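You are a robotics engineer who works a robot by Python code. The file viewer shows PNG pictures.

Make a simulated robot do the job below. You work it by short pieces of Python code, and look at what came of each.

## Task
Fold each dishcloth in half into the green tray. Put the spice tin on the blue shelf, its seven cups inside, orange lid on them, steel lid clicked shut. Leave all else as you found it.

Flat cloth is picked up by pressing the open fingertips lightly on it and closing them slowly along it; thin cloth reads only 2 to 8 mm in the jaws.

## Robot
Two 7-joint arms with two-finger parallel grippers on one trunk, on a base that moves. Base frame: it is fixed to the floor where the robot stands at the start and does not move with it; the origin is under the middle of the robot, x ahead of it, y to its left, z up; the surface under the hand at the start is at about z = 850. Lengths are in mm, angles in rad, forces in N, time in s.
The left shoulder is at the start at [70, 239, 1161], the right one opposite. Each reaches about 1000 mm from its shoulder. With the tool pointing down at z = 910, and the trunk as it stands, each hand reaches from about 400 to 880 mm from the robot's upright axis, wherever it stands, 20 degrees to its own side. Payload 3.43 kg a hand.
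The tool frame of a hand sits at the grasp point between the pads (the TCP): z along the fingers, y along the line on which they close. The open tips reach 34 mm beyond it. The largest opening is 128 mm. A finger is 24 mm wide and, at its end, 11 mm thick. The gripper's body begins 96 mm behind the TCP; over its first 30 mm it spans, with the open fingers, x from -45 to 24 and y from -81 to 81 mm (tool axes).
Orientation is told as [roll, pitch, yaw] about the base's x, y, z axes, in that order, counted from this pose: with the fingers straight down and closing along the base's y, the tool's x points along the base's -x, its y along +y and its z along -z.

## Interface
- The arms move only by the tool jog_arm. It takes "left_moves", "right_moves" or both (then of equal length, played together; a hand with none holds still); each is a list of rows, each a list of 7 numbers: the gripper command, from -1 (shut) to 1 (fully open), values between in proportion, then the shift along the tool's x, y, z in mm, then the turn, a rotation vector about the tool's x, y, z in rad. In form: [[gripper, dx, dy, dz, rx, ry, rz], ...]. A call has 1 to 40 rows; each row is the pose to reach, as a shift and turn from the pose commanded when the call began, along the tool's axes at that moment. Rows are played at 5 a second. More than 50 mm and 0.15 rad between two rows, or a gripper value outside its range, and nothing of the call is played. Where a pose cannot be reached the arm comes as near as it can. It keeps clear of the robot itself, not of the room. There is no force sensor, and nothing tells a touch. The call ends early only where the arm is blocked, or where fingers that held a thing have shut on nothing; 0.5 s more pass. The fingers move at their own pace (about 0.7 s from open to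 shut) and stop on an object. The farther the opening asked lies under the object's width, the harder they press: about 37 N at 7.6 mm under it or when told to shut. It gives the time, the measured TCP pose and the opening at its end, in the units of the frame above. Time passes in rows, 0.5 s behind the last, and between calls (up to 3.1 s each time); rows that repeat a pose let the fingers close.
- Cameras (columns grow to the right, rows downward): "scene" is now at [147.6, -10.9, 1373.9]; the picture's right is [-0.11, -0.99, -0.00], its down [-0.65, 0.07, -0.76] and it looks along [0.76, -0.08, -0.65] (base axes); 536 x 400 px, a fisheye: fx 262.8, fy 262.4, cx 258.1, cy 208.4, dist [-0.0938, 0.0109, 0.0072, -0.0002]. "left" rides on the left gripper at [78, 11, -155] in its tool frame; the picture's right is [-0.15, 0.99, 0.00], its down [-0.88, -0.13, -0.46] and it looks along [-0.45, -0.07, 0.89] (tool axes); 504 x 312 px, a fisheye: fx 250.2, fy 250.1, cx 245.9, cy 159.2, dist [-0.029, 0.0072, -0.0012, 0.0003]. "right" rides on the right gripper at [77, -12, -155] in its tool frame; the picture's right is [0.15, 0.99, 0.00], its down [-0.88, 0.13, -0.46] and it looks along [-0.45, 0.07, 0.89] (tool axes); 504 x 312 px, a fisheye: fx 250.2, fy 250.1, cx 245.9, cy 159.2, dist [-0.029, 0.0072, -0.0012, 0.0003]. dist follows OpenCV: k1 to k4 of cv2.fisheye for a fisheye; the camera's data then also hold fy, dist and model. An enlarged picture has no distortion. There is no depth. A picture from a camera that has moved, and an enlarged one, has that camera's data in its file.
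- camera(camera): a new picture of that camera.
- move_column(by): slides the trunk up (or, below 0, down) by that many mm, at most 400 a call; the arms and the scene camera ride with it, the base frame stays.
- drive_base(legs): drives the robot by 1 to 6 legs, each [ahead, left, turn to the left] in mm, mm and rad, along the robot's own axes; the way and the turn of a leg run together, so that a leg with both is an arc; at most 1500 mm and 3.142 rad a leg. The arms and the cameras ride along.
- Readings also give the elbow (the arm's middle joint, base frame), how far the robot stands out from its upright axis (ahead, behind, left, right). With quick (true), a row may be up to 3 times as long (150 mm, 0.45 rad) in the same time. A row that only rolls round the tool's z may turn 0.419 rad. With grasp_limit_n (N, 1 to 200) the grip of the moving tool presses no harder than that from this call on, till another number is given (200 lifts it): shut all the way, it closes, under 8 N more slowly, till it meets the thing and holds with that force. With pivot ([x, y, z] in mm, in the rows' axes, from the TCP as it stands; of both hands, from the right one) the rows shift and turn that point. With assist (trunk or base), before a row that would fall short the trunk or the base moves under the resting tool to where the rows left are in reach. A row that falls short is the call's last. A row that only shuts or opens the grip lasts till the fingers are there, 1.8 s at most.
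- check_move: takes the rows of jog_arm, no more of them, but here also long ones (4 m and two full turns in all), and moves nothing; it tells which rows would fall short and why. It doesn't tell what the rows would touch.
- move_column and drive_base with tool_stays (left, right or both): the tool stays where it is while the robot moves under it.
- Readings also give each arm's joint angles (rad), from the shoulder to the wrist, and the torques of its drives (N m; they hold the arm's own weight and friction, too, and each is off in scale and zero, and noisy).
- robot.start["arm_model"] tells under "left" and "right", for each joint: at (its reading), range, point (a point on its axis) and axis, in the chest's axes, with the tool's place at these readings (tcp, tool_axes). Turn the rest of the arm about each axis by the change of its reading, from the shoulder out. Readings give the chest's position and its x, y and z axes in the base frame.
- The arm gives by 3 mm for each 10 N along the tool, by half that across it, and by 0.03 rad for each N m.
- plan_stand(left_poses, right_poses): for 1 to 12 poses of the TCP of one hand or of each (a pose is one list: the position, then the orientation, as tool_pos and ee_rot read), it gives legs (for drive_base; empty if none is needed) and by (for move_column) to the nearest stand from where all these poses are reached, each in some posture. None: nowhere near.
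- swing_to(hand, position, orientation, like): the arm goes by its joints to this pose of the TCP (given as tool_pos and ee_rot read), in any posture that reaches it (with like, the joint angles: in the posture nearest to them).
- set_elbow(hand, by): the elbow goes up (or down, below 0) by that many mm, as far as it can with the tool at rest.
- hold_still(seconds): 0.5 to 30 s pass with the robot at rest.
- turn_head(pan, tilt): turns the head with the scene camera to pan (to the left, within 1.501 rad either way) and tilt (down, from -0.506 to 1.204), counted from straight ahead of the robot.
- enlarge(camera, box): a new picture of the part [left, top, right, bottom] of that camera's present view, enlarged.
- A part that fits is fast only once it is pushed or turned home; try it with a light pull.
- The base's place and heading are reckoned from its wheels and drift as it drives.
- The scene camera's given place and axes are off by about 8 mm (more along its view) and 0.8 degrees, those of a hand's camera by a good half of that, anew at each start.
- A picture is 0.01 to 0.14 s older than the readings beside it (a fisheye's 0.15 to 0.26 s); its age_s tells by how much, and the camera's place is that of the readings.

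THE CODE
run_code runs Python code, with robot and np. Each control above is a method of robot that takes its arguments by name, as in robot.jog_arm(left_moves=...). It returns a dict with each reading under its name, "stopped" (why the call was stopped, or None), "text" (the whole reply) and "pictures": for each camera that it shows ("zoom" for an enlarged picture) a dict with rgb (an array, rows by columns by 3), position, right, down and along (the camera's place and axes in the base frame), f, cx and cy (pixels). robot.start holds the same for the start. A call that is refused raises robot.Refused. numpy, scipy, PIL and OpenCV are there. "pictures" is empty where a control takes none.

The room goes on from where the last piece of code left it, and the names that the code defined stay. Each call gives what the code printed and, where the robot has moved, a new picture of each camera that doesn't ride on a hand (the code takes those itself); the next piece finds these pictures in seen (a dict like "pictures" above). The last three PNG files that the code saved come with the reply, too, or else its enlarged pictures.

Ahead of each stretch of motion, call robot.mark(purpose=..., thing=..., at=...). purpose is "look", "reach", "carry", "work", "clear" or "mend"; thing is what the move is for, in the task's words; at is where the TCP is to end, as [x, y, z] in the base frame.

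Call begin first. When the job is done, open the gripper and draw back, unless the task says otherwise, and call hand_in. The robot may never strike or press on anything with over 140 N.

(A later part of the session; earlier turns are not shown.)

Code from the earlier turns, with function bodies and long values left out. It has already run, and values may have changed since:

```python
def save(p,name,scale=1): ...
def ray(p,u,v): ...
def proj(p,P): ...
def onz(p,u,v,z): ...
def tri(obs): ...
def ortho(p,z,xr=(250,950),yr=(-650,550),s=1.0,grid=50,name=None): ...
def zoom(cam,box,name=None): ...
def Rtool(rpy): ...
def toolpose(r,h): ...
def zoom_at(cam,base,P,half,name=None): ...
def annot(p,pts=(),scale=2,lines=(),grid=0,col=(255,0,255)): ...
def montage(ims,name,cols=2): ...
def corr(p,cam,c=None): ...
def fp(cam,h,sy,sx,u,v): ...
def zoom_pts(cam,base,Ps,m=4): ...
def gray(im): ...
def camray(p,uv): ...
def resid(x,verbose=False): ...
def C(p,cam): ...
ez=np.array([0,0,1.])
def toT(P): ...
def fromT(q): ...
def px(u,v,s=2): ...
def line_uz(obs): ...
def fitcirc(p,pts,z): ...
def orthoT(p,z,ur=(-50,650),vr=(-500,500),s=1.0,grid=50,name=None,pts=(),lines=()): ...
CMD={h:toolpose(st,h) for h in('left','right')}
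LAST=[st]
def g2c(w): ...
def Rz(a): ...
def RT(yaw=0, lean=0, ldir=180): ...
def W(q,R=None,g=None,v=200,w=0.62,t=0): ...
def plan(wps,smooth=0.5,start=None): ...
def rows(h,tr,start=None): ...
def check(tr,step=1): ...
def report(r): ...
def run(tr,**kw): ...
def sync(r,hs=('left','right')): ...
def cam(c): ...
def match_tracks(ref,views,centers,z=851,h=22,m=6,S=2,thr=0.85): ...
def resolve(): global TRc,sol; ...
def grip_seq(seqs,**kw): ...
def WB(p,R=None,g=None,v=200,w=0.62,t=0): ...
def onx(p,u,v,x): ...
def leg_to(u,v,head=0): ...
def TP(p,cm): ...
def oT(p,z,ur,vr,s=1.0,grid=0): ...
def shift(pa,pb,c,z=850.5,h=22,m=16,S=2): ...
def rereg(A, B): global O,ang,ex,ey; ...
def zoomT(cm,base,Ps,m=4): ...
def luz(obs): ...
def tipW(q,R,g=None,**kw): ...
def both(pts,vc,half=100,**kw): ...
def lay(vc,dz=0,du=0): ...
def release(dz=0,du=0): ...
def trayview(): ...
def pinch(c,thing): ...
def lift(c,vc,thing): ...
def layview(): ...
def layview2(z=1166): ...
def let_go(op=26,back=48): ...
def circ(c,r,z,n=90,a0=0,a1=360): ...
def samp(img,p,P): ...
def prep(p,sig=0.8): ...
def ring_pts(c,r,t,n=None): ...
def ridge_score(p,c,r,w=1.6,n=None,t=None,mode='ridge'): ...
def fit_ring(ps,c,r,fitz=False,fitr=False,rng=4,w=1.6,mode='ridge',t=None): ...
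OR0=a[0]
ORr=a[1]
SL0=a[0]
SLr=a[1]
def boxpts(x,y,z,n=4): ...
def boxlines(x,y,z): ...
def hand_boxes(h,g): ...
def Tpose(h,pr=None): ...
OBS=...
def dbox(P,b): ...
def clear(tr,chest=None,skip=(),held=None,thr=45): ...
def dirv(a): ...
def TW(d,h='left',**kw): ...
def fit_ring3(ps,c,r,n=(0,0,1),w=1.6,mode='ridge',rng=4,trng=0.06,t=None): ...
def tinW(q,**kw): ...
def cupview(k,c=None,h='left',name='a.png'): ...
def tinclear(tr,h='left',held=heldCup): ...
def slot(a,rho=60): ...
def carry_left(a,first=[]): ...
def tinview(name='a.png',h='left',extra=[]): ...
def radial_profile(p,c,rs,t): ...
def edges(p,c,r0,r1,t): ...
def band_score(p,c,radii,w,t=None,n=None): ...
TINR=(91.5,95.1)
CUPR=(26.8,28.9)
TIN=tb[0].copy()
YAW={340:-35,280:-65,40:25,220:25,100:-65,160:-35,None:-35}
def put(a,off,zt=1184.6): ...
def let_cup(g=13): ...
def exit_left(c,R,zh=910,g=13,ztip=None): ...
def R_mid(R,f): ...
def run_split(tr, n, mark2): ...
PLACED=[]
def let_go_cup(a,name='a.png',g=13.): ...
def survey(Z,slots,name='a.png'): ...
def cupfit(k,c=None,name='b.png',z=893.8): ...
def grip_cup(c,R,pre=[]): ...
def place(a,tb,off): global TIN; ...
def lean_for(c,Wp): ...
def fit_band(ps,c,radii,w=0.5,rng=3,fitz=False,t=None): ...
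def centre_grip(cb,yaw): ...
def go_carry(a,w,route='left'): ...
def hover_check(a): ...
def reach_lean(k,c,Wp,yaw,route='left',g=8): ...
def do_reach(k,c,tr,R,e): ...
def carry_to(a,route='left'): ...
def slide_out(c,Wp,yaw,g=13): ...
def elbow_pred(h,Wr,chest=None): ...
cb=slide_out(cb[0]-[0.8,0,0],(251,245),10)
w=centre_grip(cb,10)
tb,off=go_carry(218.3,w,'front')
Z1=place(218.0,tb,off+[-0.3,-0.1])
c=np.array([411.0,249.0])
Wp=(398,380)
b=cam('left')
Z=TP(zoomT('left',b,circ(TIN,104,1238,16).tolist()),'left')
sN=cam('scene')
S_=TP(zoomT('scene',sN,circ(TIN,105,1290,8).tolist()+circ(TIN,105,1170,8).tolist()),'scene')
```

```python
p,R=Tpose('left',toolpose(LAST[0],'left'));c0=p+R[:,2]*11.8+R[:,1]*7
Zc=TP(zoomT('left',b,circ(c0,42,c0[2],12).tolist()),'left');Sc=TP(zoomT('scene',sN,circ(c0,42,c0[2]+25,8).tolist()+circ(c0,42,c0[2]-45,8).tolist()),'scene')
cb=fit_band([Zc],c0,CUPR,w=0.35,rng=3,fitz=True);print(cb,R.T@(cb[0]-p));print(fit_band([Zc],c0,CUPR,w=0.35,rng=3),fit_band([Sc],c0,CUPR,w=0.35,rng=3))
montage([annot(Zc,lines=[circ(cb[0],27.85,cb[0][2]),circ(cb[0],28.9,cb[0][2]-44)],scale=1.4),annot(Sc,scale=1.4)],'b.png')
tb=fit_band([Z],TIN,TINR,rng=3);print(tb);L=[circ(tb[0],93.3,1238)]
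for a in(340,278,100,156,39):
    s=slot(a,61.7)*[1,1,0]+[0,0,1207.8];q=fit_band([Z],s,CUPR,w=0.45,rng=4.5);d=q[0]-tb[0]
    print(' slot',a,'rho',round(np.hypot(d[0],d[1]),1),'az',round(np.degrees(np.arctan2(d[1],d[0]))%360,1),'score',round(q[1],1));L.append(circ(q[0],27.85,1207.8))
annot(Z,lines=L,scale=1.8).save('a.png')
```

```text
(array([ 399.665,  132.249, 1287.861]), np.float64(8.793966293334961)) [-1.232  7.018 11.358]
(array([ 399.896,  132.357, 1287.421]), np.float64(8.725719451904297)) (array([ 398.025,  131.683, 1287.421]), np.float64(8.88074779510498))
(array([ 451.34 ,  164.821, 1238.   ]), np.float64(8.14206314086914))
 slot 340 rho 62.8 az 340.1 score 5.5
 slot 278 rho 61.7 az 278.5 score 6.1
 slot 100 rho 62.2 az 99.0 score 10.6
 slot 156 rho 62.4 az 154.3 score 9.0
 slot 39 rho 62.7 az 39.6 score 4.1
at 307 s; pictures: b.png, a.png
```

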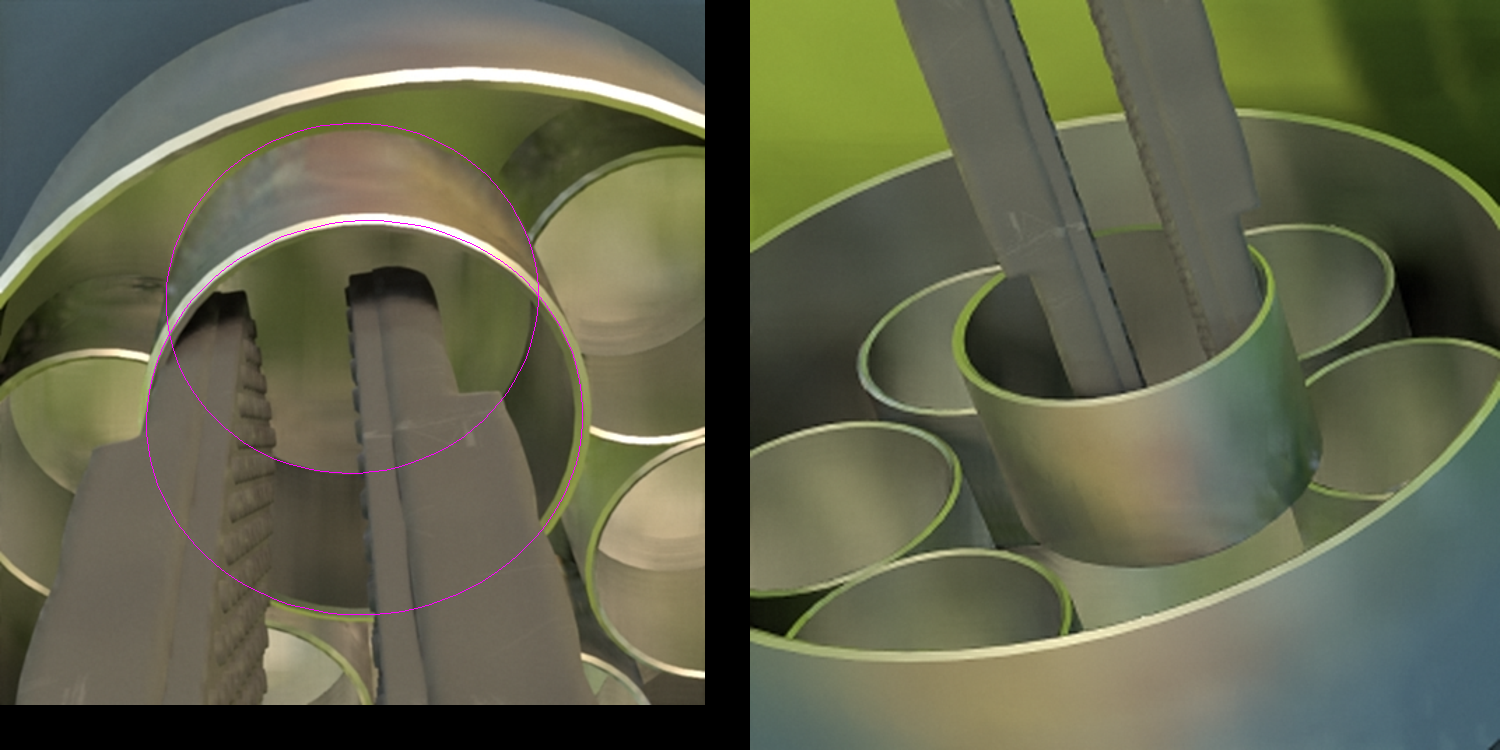

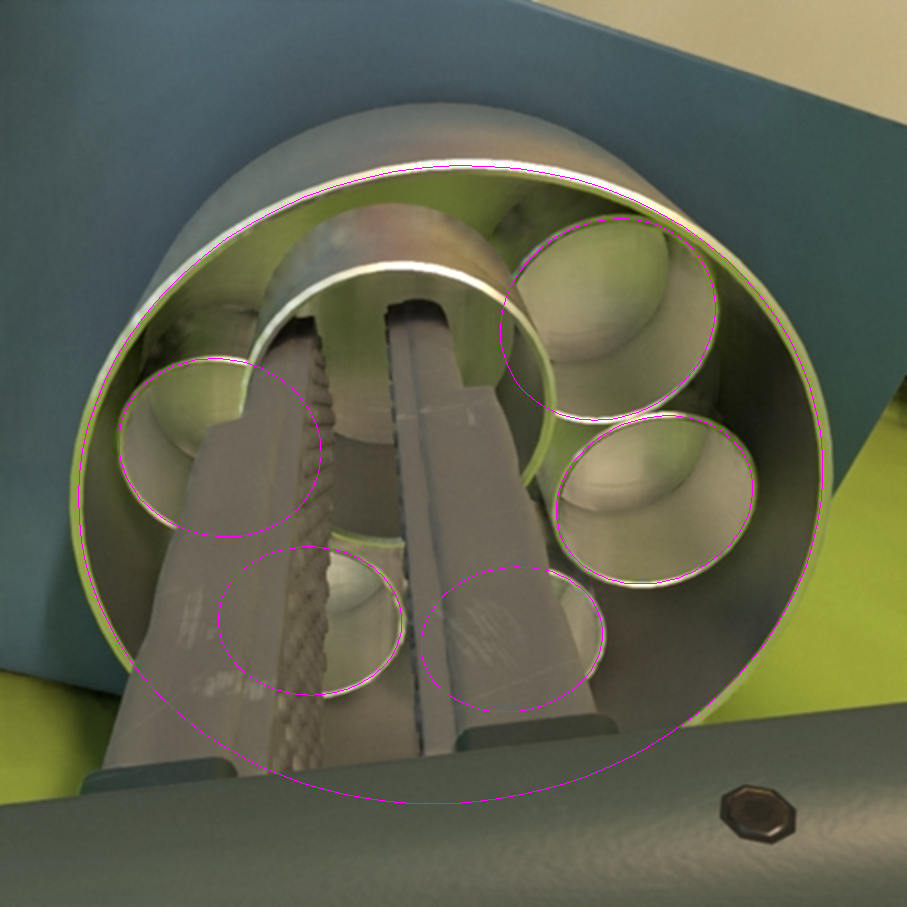

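```python
TIN=np.array([451.3,164.5,1238.])
off=np.array([399.5,132.2])-toT(CMD['left'][0])[:2];print(off)
R=CMD['left'][1];s=slot(216.4,59.8)[:2]-off;e=slot(216.4,61.2)[:2]-off
tr=plan({'left':[tipW([*s,1258],R,v=25),tipW([*s,1193],R,v=55),tipW([*e,1188],R,v=15),tipW([*e,1183.5],R,v=10)]},smooth=0.3)
robot.mark(purpose='mend',thing='cup',at=tr['left'][-1][0].tolist())
r=run(tr);print(r['left_joint torques'])
def cup_in_tin(name):
    cam('left');b=cam('left');p,R=Tpose('left',toolpose(LAST[0],'left'));c0=np.array([*slot(216.4,61.2)[:2],1208.6])
    Zc=TP(zoomT('left',b,circ(c0,50,c0[2],12).tolist()),'left');cb=fit_band([Zc],c0,CUPR,w=0.35,rng=6)
    print('cup',cb,'in tool',R.T@(cb[0]-p));annot(Zc,lines=[circ(cb[0],27.85,cb[0][2])],scale=1.6).save(name);return cb
cup_in_tin('a.png')
r=grip_seq({'left':[8,3,3,3]})
cup_in_tin('b.png')
```

```text
[-1.962  7.122]
left T [ 404.1  121.7 1217.1] err [ 0.1  0.6 -0.4] rot err [0.003 0.002 0.004] grip 13.0 elbow [ 235.  417. 1444.] q [1.689, 0.641, -1.593, 1.798, 1.672, -1.599, 1.602]
right T [ 262.  -219.1 1079.9] err [ 0.7 -0.3 -0.4] rot err [ 0.001  0.002 -0.   ] grip 38.2 elbow [ 229. -523. 1443.] q [1.735, 0.634, -2.145, 2.461, -2.222, 1.288, -1.176]
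t 309.8 chest [-192.   -49.3 1401. ]
[26.42, -1.35, 10.28, -2.5, 0.86, 0.2, -0.57]
cup (array([ 406.015,  130.886, 1208.6  ]), np.float64(4.720920085906982)) in tool [-5.668  7.5    8.511]
left T [ 404.4  121.1 1216.7] err [ 0.4  0.1 -0.8] rot err [ 0.002 -0.002  0.003] grip 3.2 elbow [ 235.  417. 1443.] q [1.689, 0.641, -1.592, 1.799, 1.669, -1.597, 1.606]
right T [ 262.  -219.1 1079.9] err [ 0.7 -0.3 -0.4] rot err [ 0.001  0.002 -0.   ] grip 38.2 elbow [ 229. -523. 1443.] q [1.735, 0.634, -2.145, 2.461, -2.222, 1.288, -1.176]
t 311.8 chest [-192.   -49.3 1401. ]
cup (array([ 406.297,  131.359, 1208.6  ]), np.float64(4.590672016143799)) in tool [-6.095  8.423  8.129]
at 312 s; pictures: scene, a.png, b.png
```

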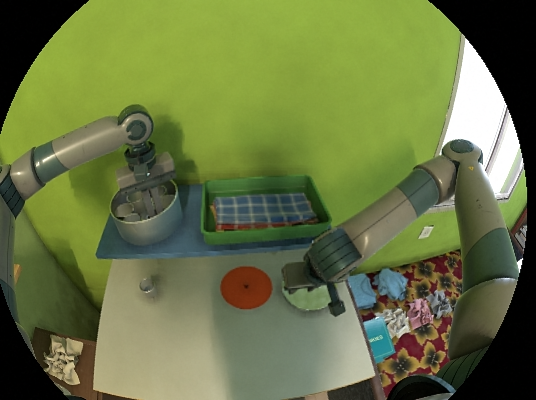

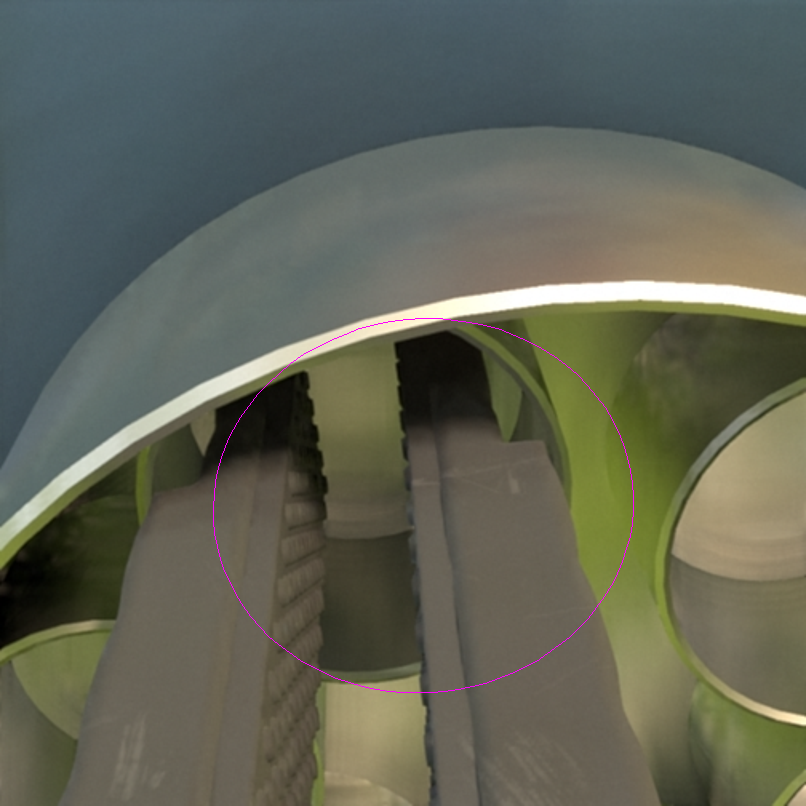

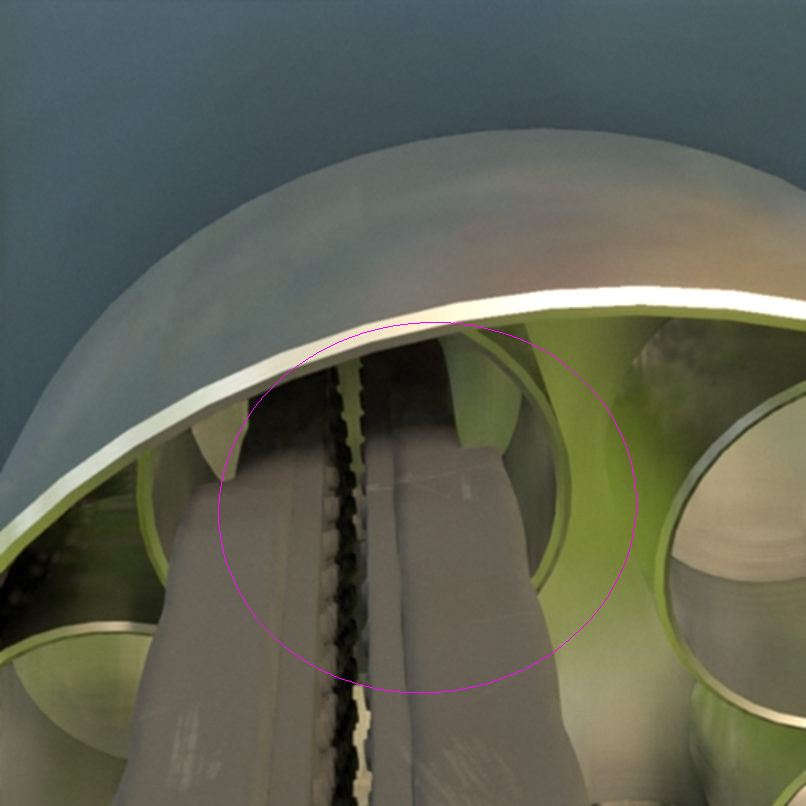

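```python
p,R=CMD['left']
tr=plan({'left':[WB(p+ez*25,R,3,v=60),WB(p+ez*84,R,3,v=150)]},smooth=0.3)
robot.mark(purpose='clear',thing='cup',at=tr['left'][-1][0].tolist())
r=run(tr)
```

```text
left T [ 404.4  121.2 1301.3] err [ 0.4  0.1 -0.2] rot err [ 0.002 -0.002  0.003] grip 3.2 elbow [ 232.  411. 1488.] q [1.81, 0.623, -1.539, 1.744, 1.787, -1.703, 1.585]
right T [ 262.2 -219.1 1079.8] err [ 0.8 -0.3 -0.5] rot err [ 0.001  0.002 -0.   ] grip 38.2 elbow [ 229. -523. 1443.] q [1.737, 0.634, -2.143, 2.461, -2.22, 1.286, -1.178]
t 313.6 chest [-191.8  -49.5 1400.6]
at 314 s; pictures: scene
```

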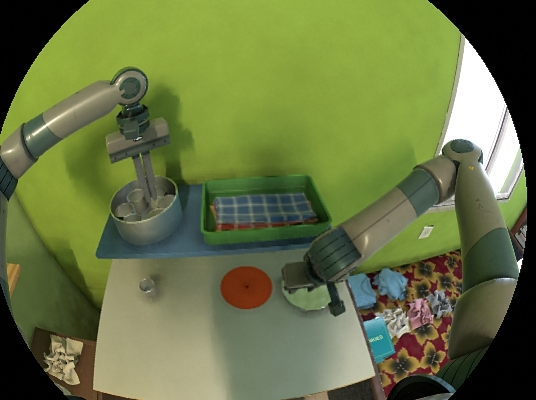

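```python
b=cam('left');Z=TP(zoomT('left',b,circ(TIN,104,1238,16).tolist()),'left')
sN=cam('scene');S_=TP(zoomT('scene',sN,circ(TIN,105,1260,8).tolist()+circ(TIN,105,1170,8).tolist()),'scene');annot(S_,scale=1.7).save('b.png')
def ring_survey(Z,azs,name='a.png',z=1208.6):
    tb=fit_band([Z],TIN,TINR,rng=3);print('tin',tb);L=[circ(tb[0],93.3,1238)];out=[]
    for a in azs:
        s=(tb[0]+(61.7*dirv(a) if a is not None else 0))*[1,1,0]+[0,0,z];q=fit_band([Z],s,CUPR,w=0.45,rng=4.5);d=q[0]-tb[0];out.append(q[0])
        print(' slot',a,'rho',round(np.hypot(d[0],d[1]),1),'az',round(np.degrees(np.arctan2(d[1],d[0]))%360,1),'score',round(q[1],1));L.append(circ(q[0],27.85,z))
    annot(Z,lines=L,scale=1.8).save(name);return tb,out
tb,ring=ring_survey(Z,(340,279,99,154,39,221))
```

```text
tin (array([ 452.166,  164.969, 1238.   ]), np.float64(9.689493179321289))
 slot 340 rho 62.7 az 337.0 score 2.5
 slot 279 rho 62.3 az 279.2 score 7.1
 slot 99 rho 61.6 az 99.8 score 11.3
 slot 154 rho 62.5 az 154.9 score 10.3
 slot 39 rho 61.4 az 39.6 score 6.4
 slot 221 rho 62.2 az 224.1 score 6.9
at 314 s; pictures: b.png, a.png
```

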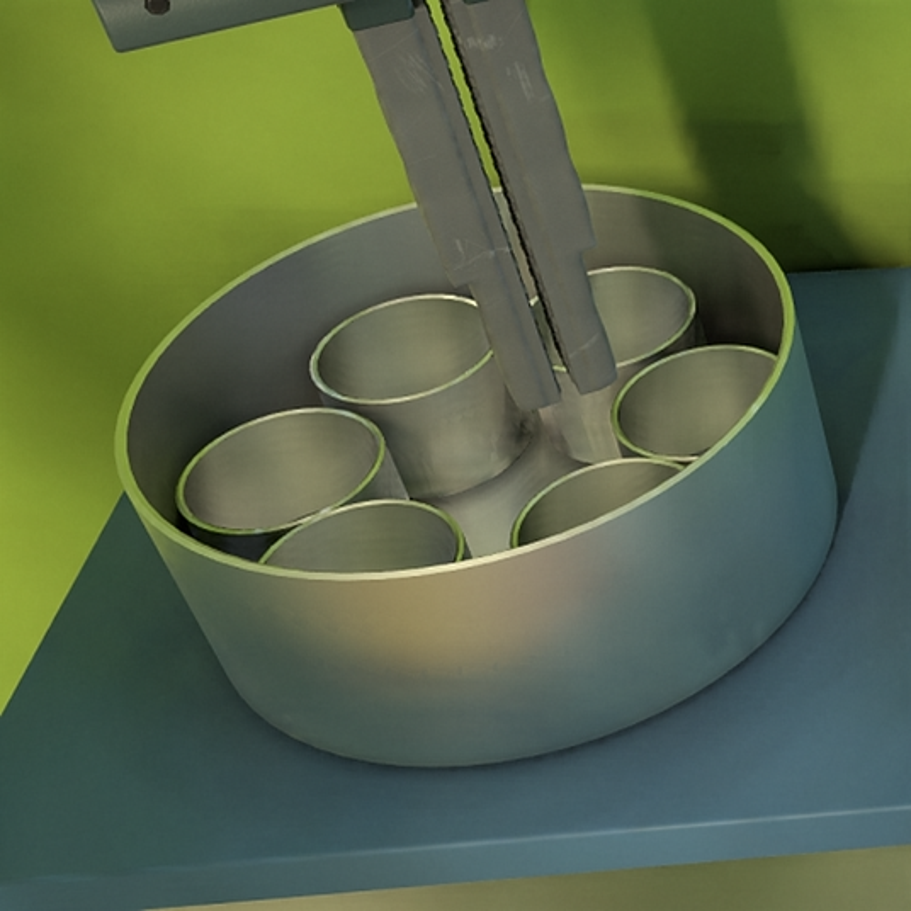

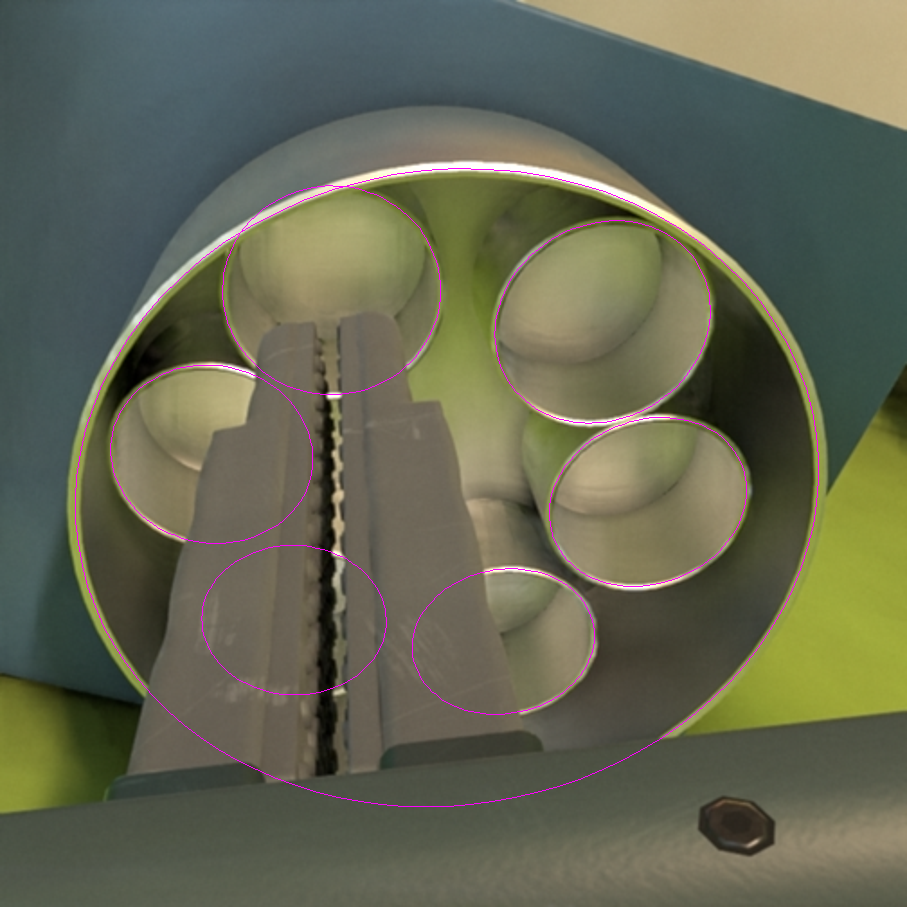

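```python
TIN=np.array([452.0,164.9,1238.]);PLACED[:]=[339.6,279,99.6,154.6,39.5,224]
c=np.array([411.5,249.0]);Wp=(398,384)
tr,R,e=reach_lean(3,c,Wp,-75,g=6)
cb=do_reach(3,c,tr,R,e)
```

```text
lean 30.165124831298556 95.71059313749964
left 26 rows; reach 547 613 [('wrist', 'shelf', 19, 25), ('ring', 'shelf', 20, 24), ('box', 'shelf', 28, 19), ('box', 'brkL5', 29, 25)]
[33, 40, 36, 29, 29, 31, 45, 59, 72, 84, 97, 110, 122, 130, 132, 133, 133, 126, 107, 80, 54, 32, 12, 0, 0, 0]
every row is in reach
left T [411.  259.8 939.9] err [ 0.6  0.8 -0.5] rot err [ 0.004 -0.    -0.001] grip 4.7 elbow [ 117.  521. 1275.] q [1.077, 0.96, -1.51, 1.491, 1.813, -0.925, -0.984]
right T [ 262.2 -218.3 1079.9] err [ 0.8  0.5 -0.4] rot err [ 0.001  0.002 -0.   ] grip 38.2 elbow [ 229. -523. 1443.] q [1.733, 0.632, -2.145, 2.459, -2.224, 1.286, -1.178]
t 319.1 chest [-192.3  -48.4 1401.7]
cup 3 [411.5 249.3 894.8] shift [-0.   0.3  0. ] score 10.6
at 319 s; pictures: scene, b.png
```

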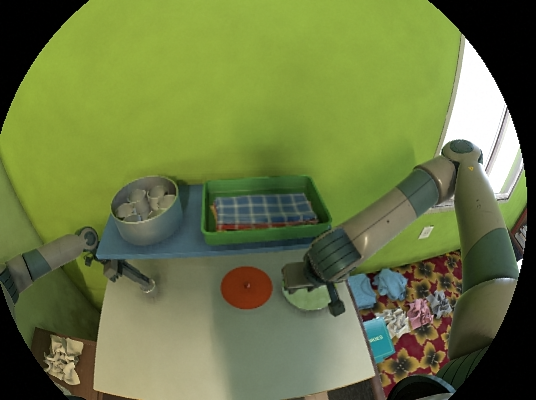

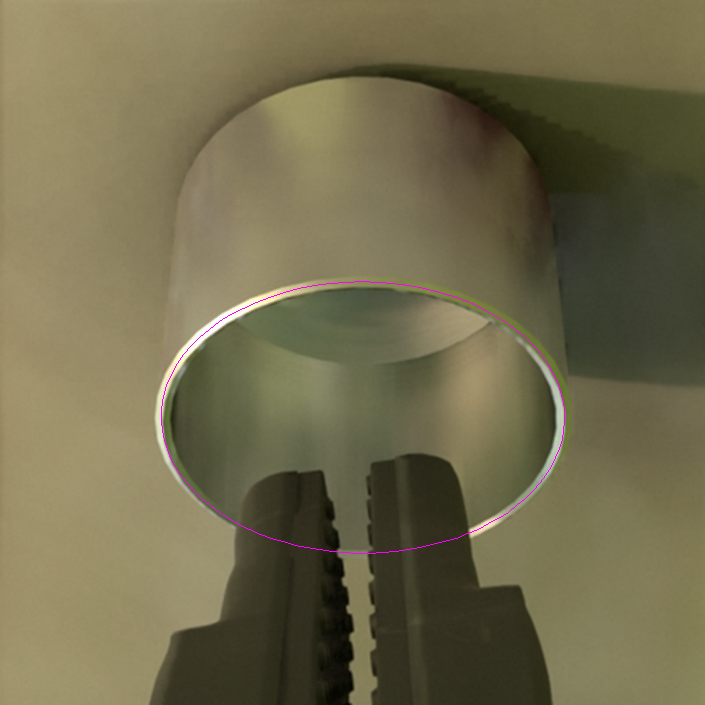

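```python
def centre_grip(cb,yaw):
    err=toT(np.array(LAST[0]['left_tool_pos']))[:2]-toT(CMD['left'][0])[:2]
    e=cb[0][:2]-err+[0,0.3]
    tr=plan({'left':[tipW([*e,873],RT(yaw),None,v=35)]},smooth=0.2)
    p,R,_=tr['left'][-1];tr['left']+=[(p,R,g) for g in(18.,23.,27.,31.,31.)]
    return run(tr)['left_grip_width']
YAW[None]=-65
cb=slide_out(cb[0],(398,387),-75)
assert cb[1]>7
w=centre_grip(cb,-75)
tb,off=go_carry(None,w)
```

```text
left 18 rows; reach 615 631 [('wrist', 'shelf', 20, 0), ('ring', 'shelf', 22, 0)]
left T [398.1 387.7 906. ] err [ 0.1  0.7 -1. ] rot err [ 0.002 -0.002  0.002] grip 10.8 elbow [ 127.  523. 1302.] q [1.211, 0.969, -1.728, 1.482, 1.386, -1.101, -0.726]
right T [ 262.1 -218.3 1080. ] err [ 0.7  0.6 -0.3] rot err [ 0.001  0.002 -0.   ] grip 38.2 elbow [ 229. -523. 1443.] q [1.735, 0.634, -2.145, 2.459, -2.22, 1.286, -1.178]
t 323.2 chest [-192.4  -48.3 1401. ]
cup 0 [399.3 380.9 894.6] shift [ 0.7 -1.7  0. ] score 8.2
left T [399.1 381.3 906.2] err [-0.1  0.8 -0.8] rot err [0.    0.002 0.002] grip 25.6 elbow [ 129.  520. 1301.] q [1.211, 0.958, -1.726, 1.482, 1.386, -1.107, -0.716]
right T [ 262.  -218.3 1080. ] err [ 0.6  0.5 -0.3] rot err [ 0.001  0.002 -0.   ] grip 38.2 elbow [ 229. -523. 1443.] q [1.735, 0.634, -2.145, 2.459, -2.22, 1.286, -1.178]
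t 329.7 chest [-192.4  -48.3 1401. ]
left 19 rows; reach 577 613 [('wrist', 'shelf', 23, 0)]
[99, 101, 107, 113, 115, 113, 108, 100, 89, 76, 56, 29, 25, 30, 31, 46, 59, 63, 64]
every row is in reach
left T [ 452.3  165.3 1300.9] err [ 0.7  0.7 -1.1] rot err [0.003 0.002 0.   ] grip 25.6 elbow [ 230.  417. 1479.] q [1.78, 0.641, -1.529, 1.576, 1.738, -1.737, -0.175]
right T [ 262.  -218.7 1079.9] err [ 0.6  0.1 -0.4] rot err [ 0.001  0.002 -0.   ] grip 38.2 elbow [ 229. -523. 1444.] q [1.735, 0.632, -2.147, 2.461, -2.224, 1.286, -1.175]
t 333.9 chest [-191.8  -49.  1401.9]
tin [ 451.   164.8 1238. ] 10.4
 slot 339.6 rho 61.1 az 340.1 score 7.2
 slot 279 rho 61.0 az 279.2 score 4.1
 slot 99.6 rho 61.7 az 100.0 score 11.7
 slot 154.6 rho 62.7 az 154.6 score 9.7
 slot 39.5 rho 61.2 az 40.0 score 13.2
 slot 224 rho 60.6 az 223.3 score 5.7
cup minus commanded [ 0.3  -0.26] score 11.2
at 334 s; pictures: scene, c.png, a.png, b.png
```

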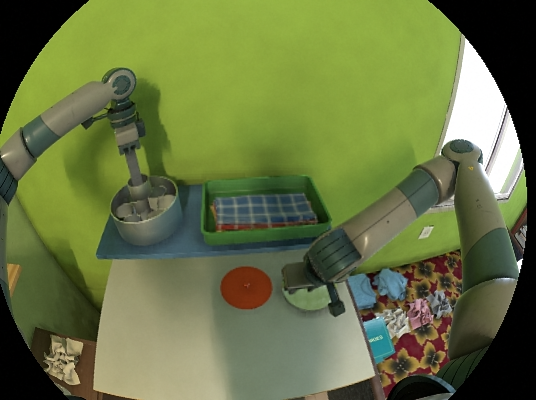

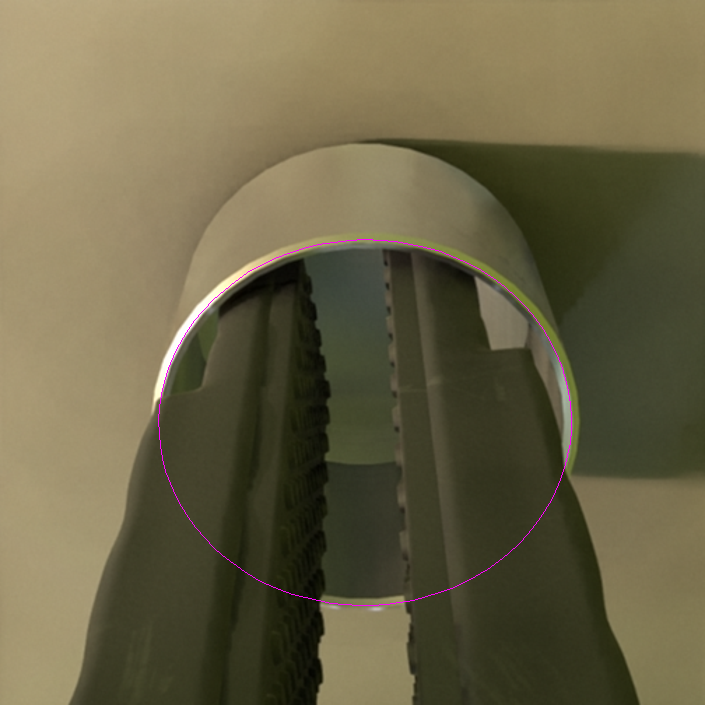

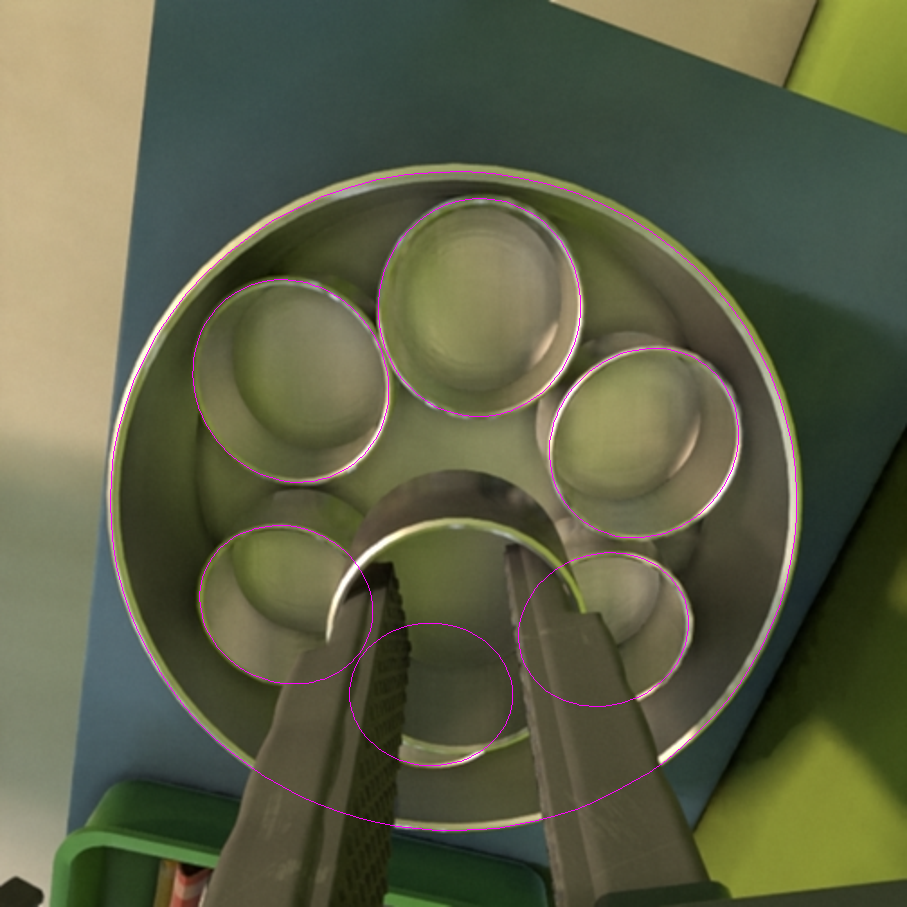

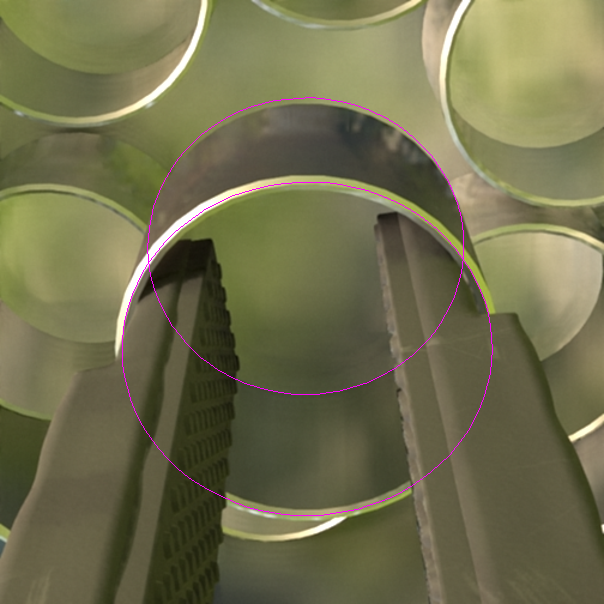

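```python
TIN=tb[0].copy();R=RT(-65);s=TIN[:2]+[-0.1,0.5]-off-[-0.1,0.3]
tr=plan({'left':[tipW([*s,1255],R,v=45),tipW([*s,1193],R,v=60),tipW([*s,1186.2],R,v=15)]},smooth=0.3)
r=run(tr);dz=r['left_tool_pos'][2]-CMD['left'][0][2];assert -1.2<dz<3
p,R=CMD['left'];robot.mark(purpose='clear',thing='cup',at=(p+ez*80).tolist())
r=run({'left':[(p,R,20.),(p+ez*0.5,R,12.),(p+ez*1,R,12.)]})
cam('left');b=cam('left');c0=np.array([*TIN[:2],1208.6]);Zc=TP(zoomT('left',b,circ(c0,50,c0[2],12).tolist()),'left');cb=fit_band([Zc],c0,CUPR,w=0.35,rng=4)
pp,RR=Tpose('left',toolpose(r,'left'));d=RR.T@(cb[0]-pp);print(cb,d);annot(Zc,lines=[circ(cb[0],27.85,cb[0][2])],scale=1.4).save('b.png')
if np.hypot(d[0],d[1])<2.5 and cb[1]>7:
    r=run(plan({'left':[WB(p+ez*80,R,12,v=150)]},smooth=0.3))
    b=cam('left');save(b,'a.png',2)
```

```text
left T [ 451.3  165.6 1220.2] err [ 0.6  0.3 -0. ] rot err [0.002 0.002 0.   ] grip 25.6 elbow [ 231.  425. 1439.] q [1.682, 0.663, -1.583, 1.632, 1.66, -1.621, -0.159]
right T [ 262.  -219.  1079.9] err [ 0.6 -0.2 -0.4] rot err [ 0.001  0.002 -0.   ] grip 38.2 elbow [ 229. -523. 1443.] q [1.74, 0.634, -2.145, 2.463, -2.217, 1.286, -1.176]
t 336.4 chest [-191.9  -49.2 1399.5]
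left T [ 451.2  165.3 1220. ] err [ 0.4  0.  -1.2] rot err [0.002 0.004 0.   ] grip 12.6 elbow [ 231.  425. 1439.] q [1.681, 0.663, -1.581, 1.632, 1.66, -1.623, -0.159]
right T [ 262.1 -218.9 1079.9] err [ 0.7 -0.1 -0.4] rot err [ 0.001  0.002 -0.   ] grip 38.2 elbow [ 229. -523. 1443.] q [1.74, 0.632, -2.145, 2.463, -2.217, 1.286, -1.176]
t 337.6 chest [-191.8  -49.2 1399.5]
(array([ 451.038,  165.212, 1208.6  ]), np.float64(9.832306861877441)) [-0.052 -0.1   11.4  ]
left T [ 451.1  165.7 1299.5] err [ 0.3  0.4 -0.7] rot err [0.002 0.004 0.   ] grip 12.6 elbow [ 230.  418. 1476.] q [1.777, 0.644, -1.52, 1.58, 1.738, -1.744, -0.175]
right T [ 262.1 -218.9 1079.8] err [ 0.7 -0.1 -0.5] rot err [ 0.001  0.002 -0.   ] grip 38.2 elbow [ 229. -523. 1443.] q [1.74, 0.632, -2.145, 2.463, -2.217, 1.286, -1.176]
t 339.1 chest [-191.8  -49.2 1399.5]
at 339 s; pictures: scene, b.png, a.png
```

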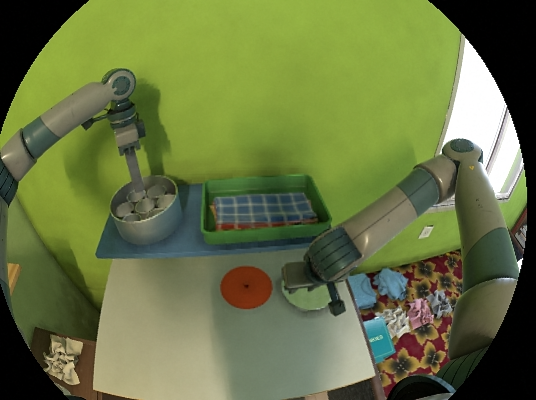

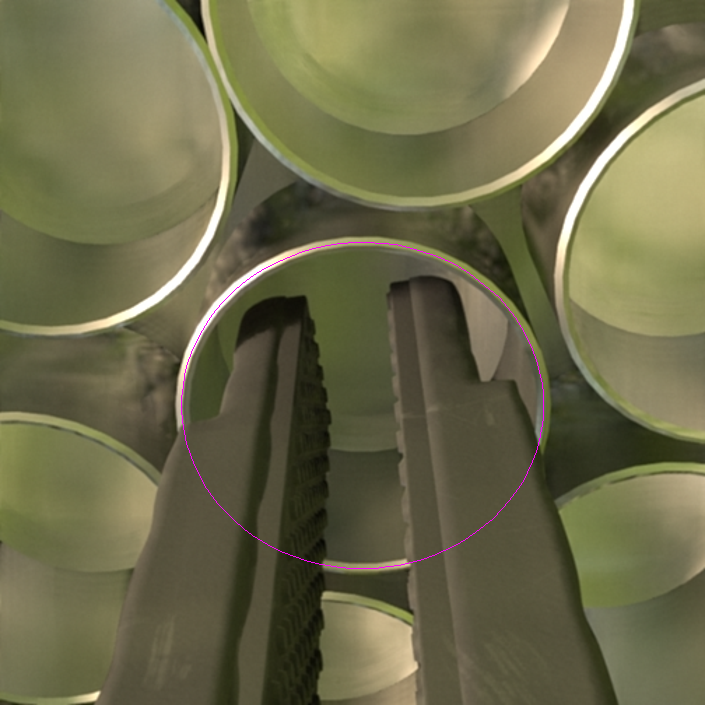

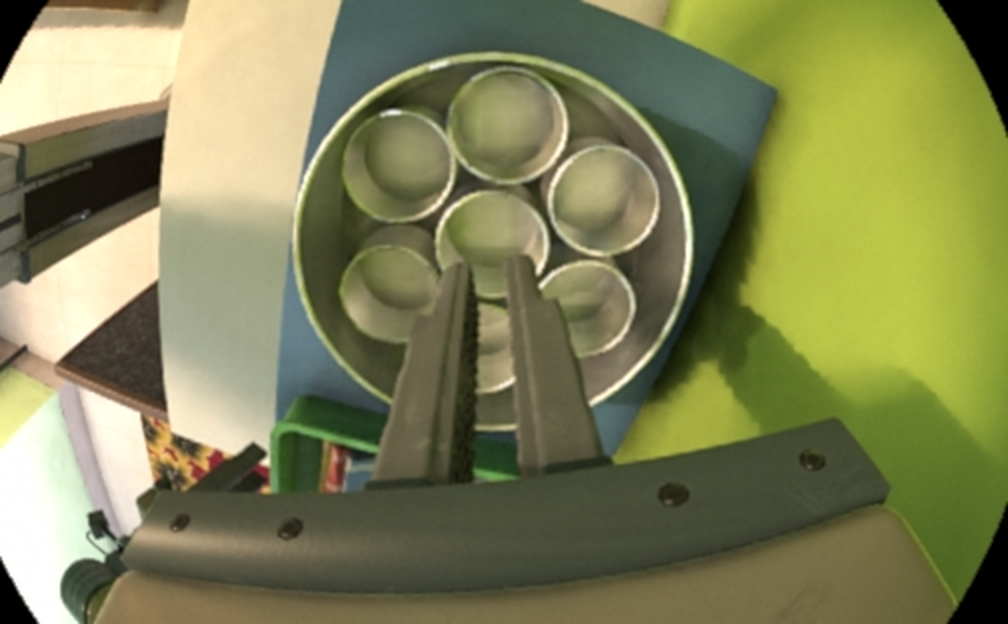

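```python
import inspect
print(OBS)
print(Tpose('left'),Tpose('right'))
print(LAST[0].keys())
```

```text
{'shelf': ((330, 601), (-308, 308), (1141, 1159)), 'wall': ((601, 900), (-1500, 1500), (0, 2500)), 'tray': ((343, 554), (-298, 13), (1159, 1203)), 'table': ((0, 601), (-450, 450), (820, 850)), 'wood': ((-700, 275), (620, 900), (1140, 1230)), 'brkR0': ((np.float64(583.0), np.float64(613.0)), (-265, -241), (np.float64(1013.0), 1141)), 'brkR1': ((np.float64(555.5), np.float64(585.5)), (-265, -241), (np.float64(1027.5), 1141)), 'brkR2': ((np.float64(528.0), np.float64(558.0)), (-265, -241), (np.float64(1042.0), 1141)), 'brkR3': ((np.float64(500.5), np.float64(530.5)), (-265, -241), (np.float64(1056.5), 1141)), 'brkR4': ((np.float64(473.0), np.float64(503.0)), (-265, -241), (np.float64(1071.0), 1141)), 'brkR5': ((np.float64(445.5), np.float64(475.5)), (-265, -241), (np.float64(1085.5), 1141)), 'brkR6': ((np.float64(418.0), np.float64(448.0)), (-265, -241), (np.float64(1100.0), 1141)), 'brkR7': ((np.float64(390.5), np.float64(420.5)), (-265, -241), (np.float64(1114.5), 1141)), 'brkR8': ((np.float64(363.0), np.float64(393.0)), (-265, -241), (np.float64(1129.0), 1141)), 'brkL0': ((np.float64(583.0), np.float64(613.0)), (241, 265), (np.float64(1013.0), 1141)), 'brkL1': ((np.float64(555.5), np.float64(585.5)), (241, 265), (np.float64(1027.5), 1141)), 'brkL2': ((np.float64(528.0), np.float64(558.0)), (241, 265), (np.float64(1042.0), 1141)), 'brkL3': ((np.float64(500.5), np.float64(530.5)), (241, 265), (np.float64(1056.5), 1141)), 'brkL4': ((np.float64(473.0), np.float64(503.0)), (241, 265), (np.float64(1071.0), 1141)), 'brkL5': ((np.float64(445.5), np.float64(475.5)), (241, 265), (np.float64(1085.5), 1141)), 'brkL6': ((np.float64(418.0), np.float64(448.0)), (241, 265), (np.float64(1100.0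), 1141)), 'brkL7': ((np.float64(390.5), np.float64(420.5)), (241, 265), (np.float64(1114.5), 1141)), 'brkL8': ((np.float64(363.0), np.float64(393.0)), (241, 265), (np.float64(1129.0), 1141))}
(array([ 450.743,  165.271, 1300.2  ]), array([[-0.423,  0.906,  0.   ],
       [ 0.906,  0.423,  0.   ],
       [ 0.   ,  0.   , -1.   ]])) (array([ 261.383, -218.808, 1080.3  ]), array([[-0.94 ,  0.001,  0.342],
       [ 0.001,  1.   ,  0.002],
       [-0.342,  0.002, -0.94 ]]))
dict_keys(['stopped', 'text', 'clock', 'left_tool_pos', 'left_ee_rot', 'left_grip_width', 'left_joint angles', 'left_joint torques', 'left_elbow', 'right_tool_pos', 'right_ee_rot', 'right_grip_width', 'right_joint angles', 'right_joint torques', 'right_elbow', "left joints allow a turn about the tool's z of", 'trunk travel left (down, up)', 'robot x, y, heading', 'stands out', 'chest position', 'chest axes', 'head pan, tilt', 'pictures'])
at 339 s; pictures: none, as the robot has not moved
```

```python
ps=cam('scene');save(ps,'s.png',2)
pr=cam('right');pr=cam('right');save(pr,'r.png',2)
pl=cam('left');pl=cam('left');save(pl,'l.png',2)
```

```text
at 339 s; pictures: s.png, r.png, l.png
```

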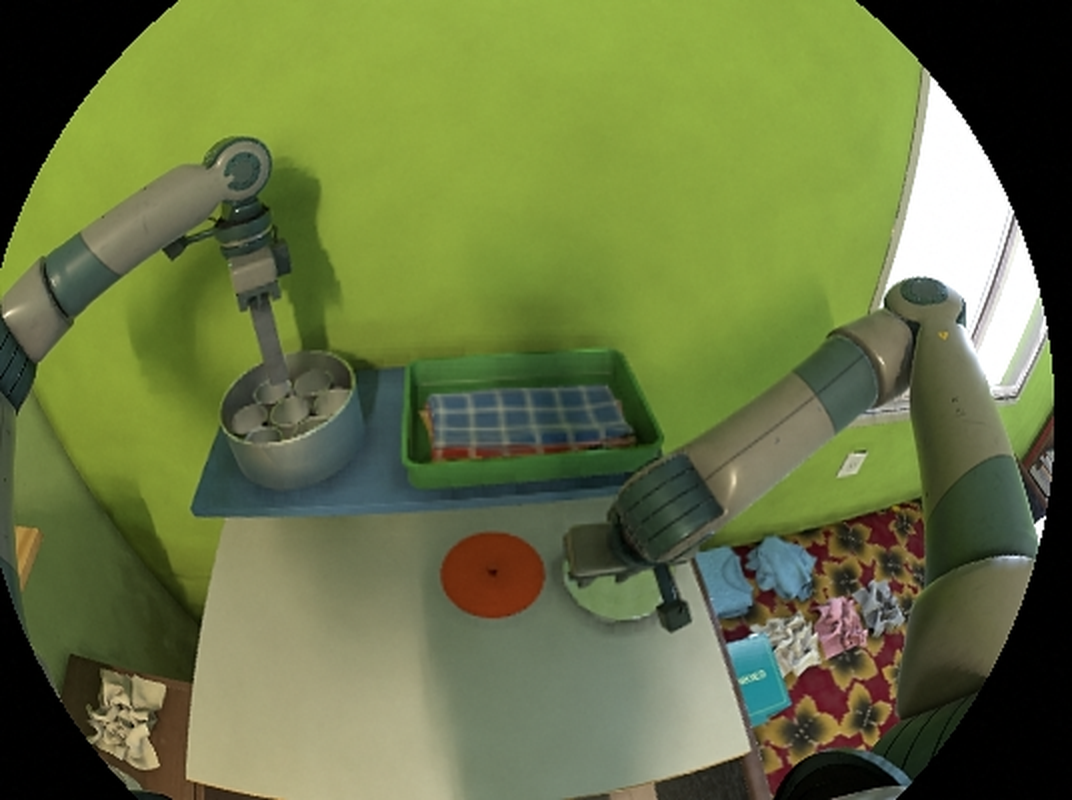

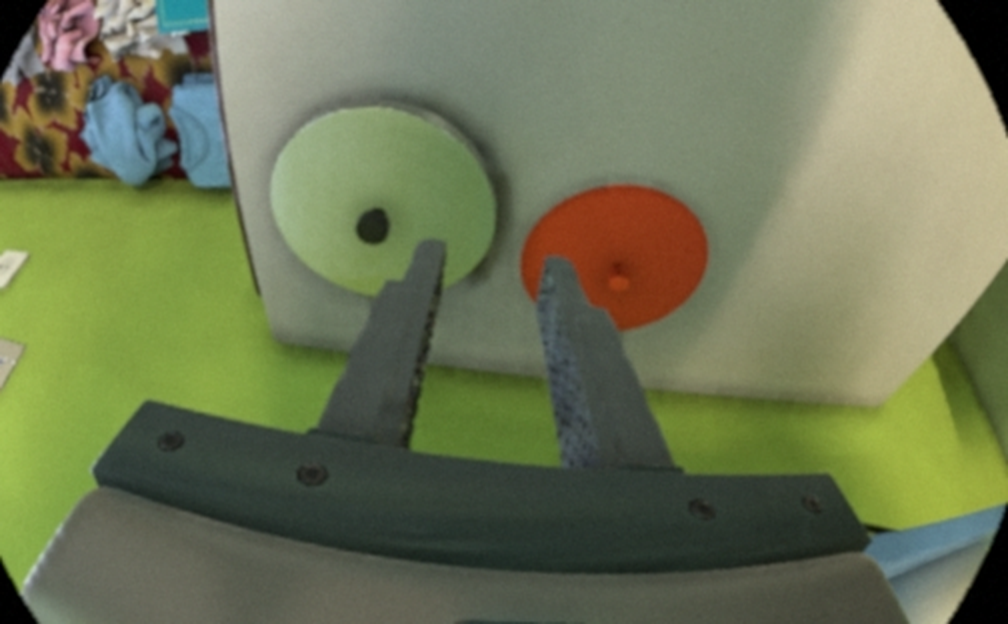

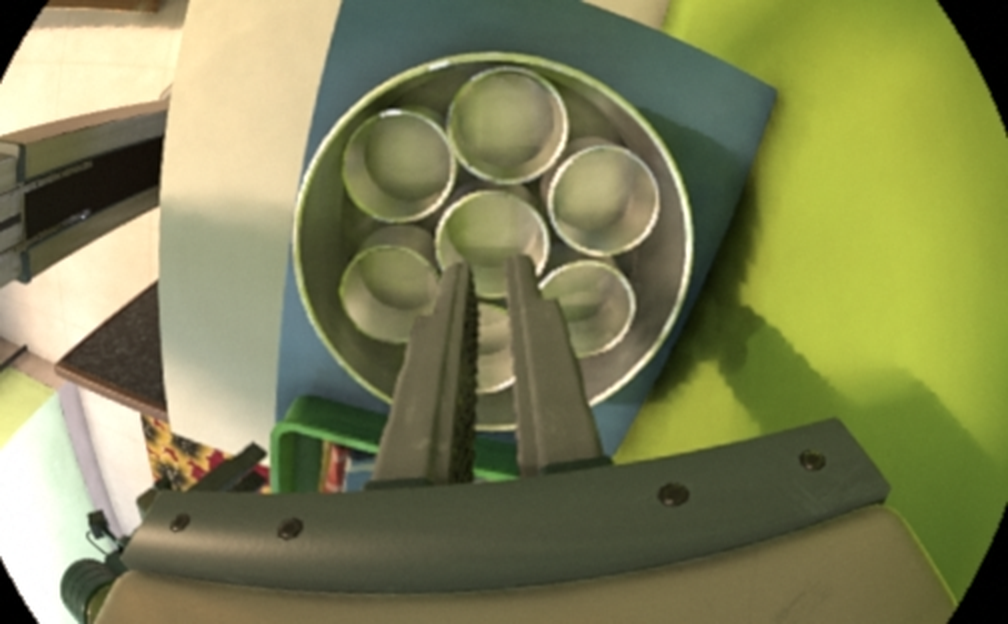

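```python
zro=TP(zoomT('right',pr,circ(OR0,100,852,16)),'right')
zrs=TP(zoomT('right',pr,circ(SL0,108,864,16)),'right')
zso=TP(zoomT('scene',ps,circ(OR0,100,852,16)),'scene')
print(zro['rgb'].shape,zro['position'],zso['position'])
for p in (zro,zso):
    print(fit_ring([p],OR0,ORr,mode='edge',rng=6,fitr=True))
print(fit_ring([zrs],SL0,SLr,mode='edge',rng=6,fitr=True))
a=annot(zro,[OR0,OR0+[0,0,20]],1.3,[circ(OR0,ORr,OR0[2],60)])
b=annot(zrs,[SL0,SL0+[0,0,22]],1.3,[circ(SL0,SLr,SL0[2],60)])
c=annot(zso,[OR0,OR0+[0,0,20]],1.3,[circ(OR0,ORr,OR0[2],60)])
a.save('a.png');b.save('b.png');c.save('c.png')
```

```text
(504, 504, 3) [ 139.771 -230.738 1197.72 ] [ -53.354  -61.608 1618.256]
(array([417.639, -92.355, 851.663]), np.float64(89.43760116123447), np.float64(10.434080123901367))
(array([416.751, -91.554, 851.663]), np.float64(89.12502074555563), np.float64(12.6883544921875))
(array([ 386.399, -307.794,  864.166]), np.float64(98.33139107530266), np.float64(12.141817092895508))
at 339 s; pictures: a.png, b.png, c.png
```

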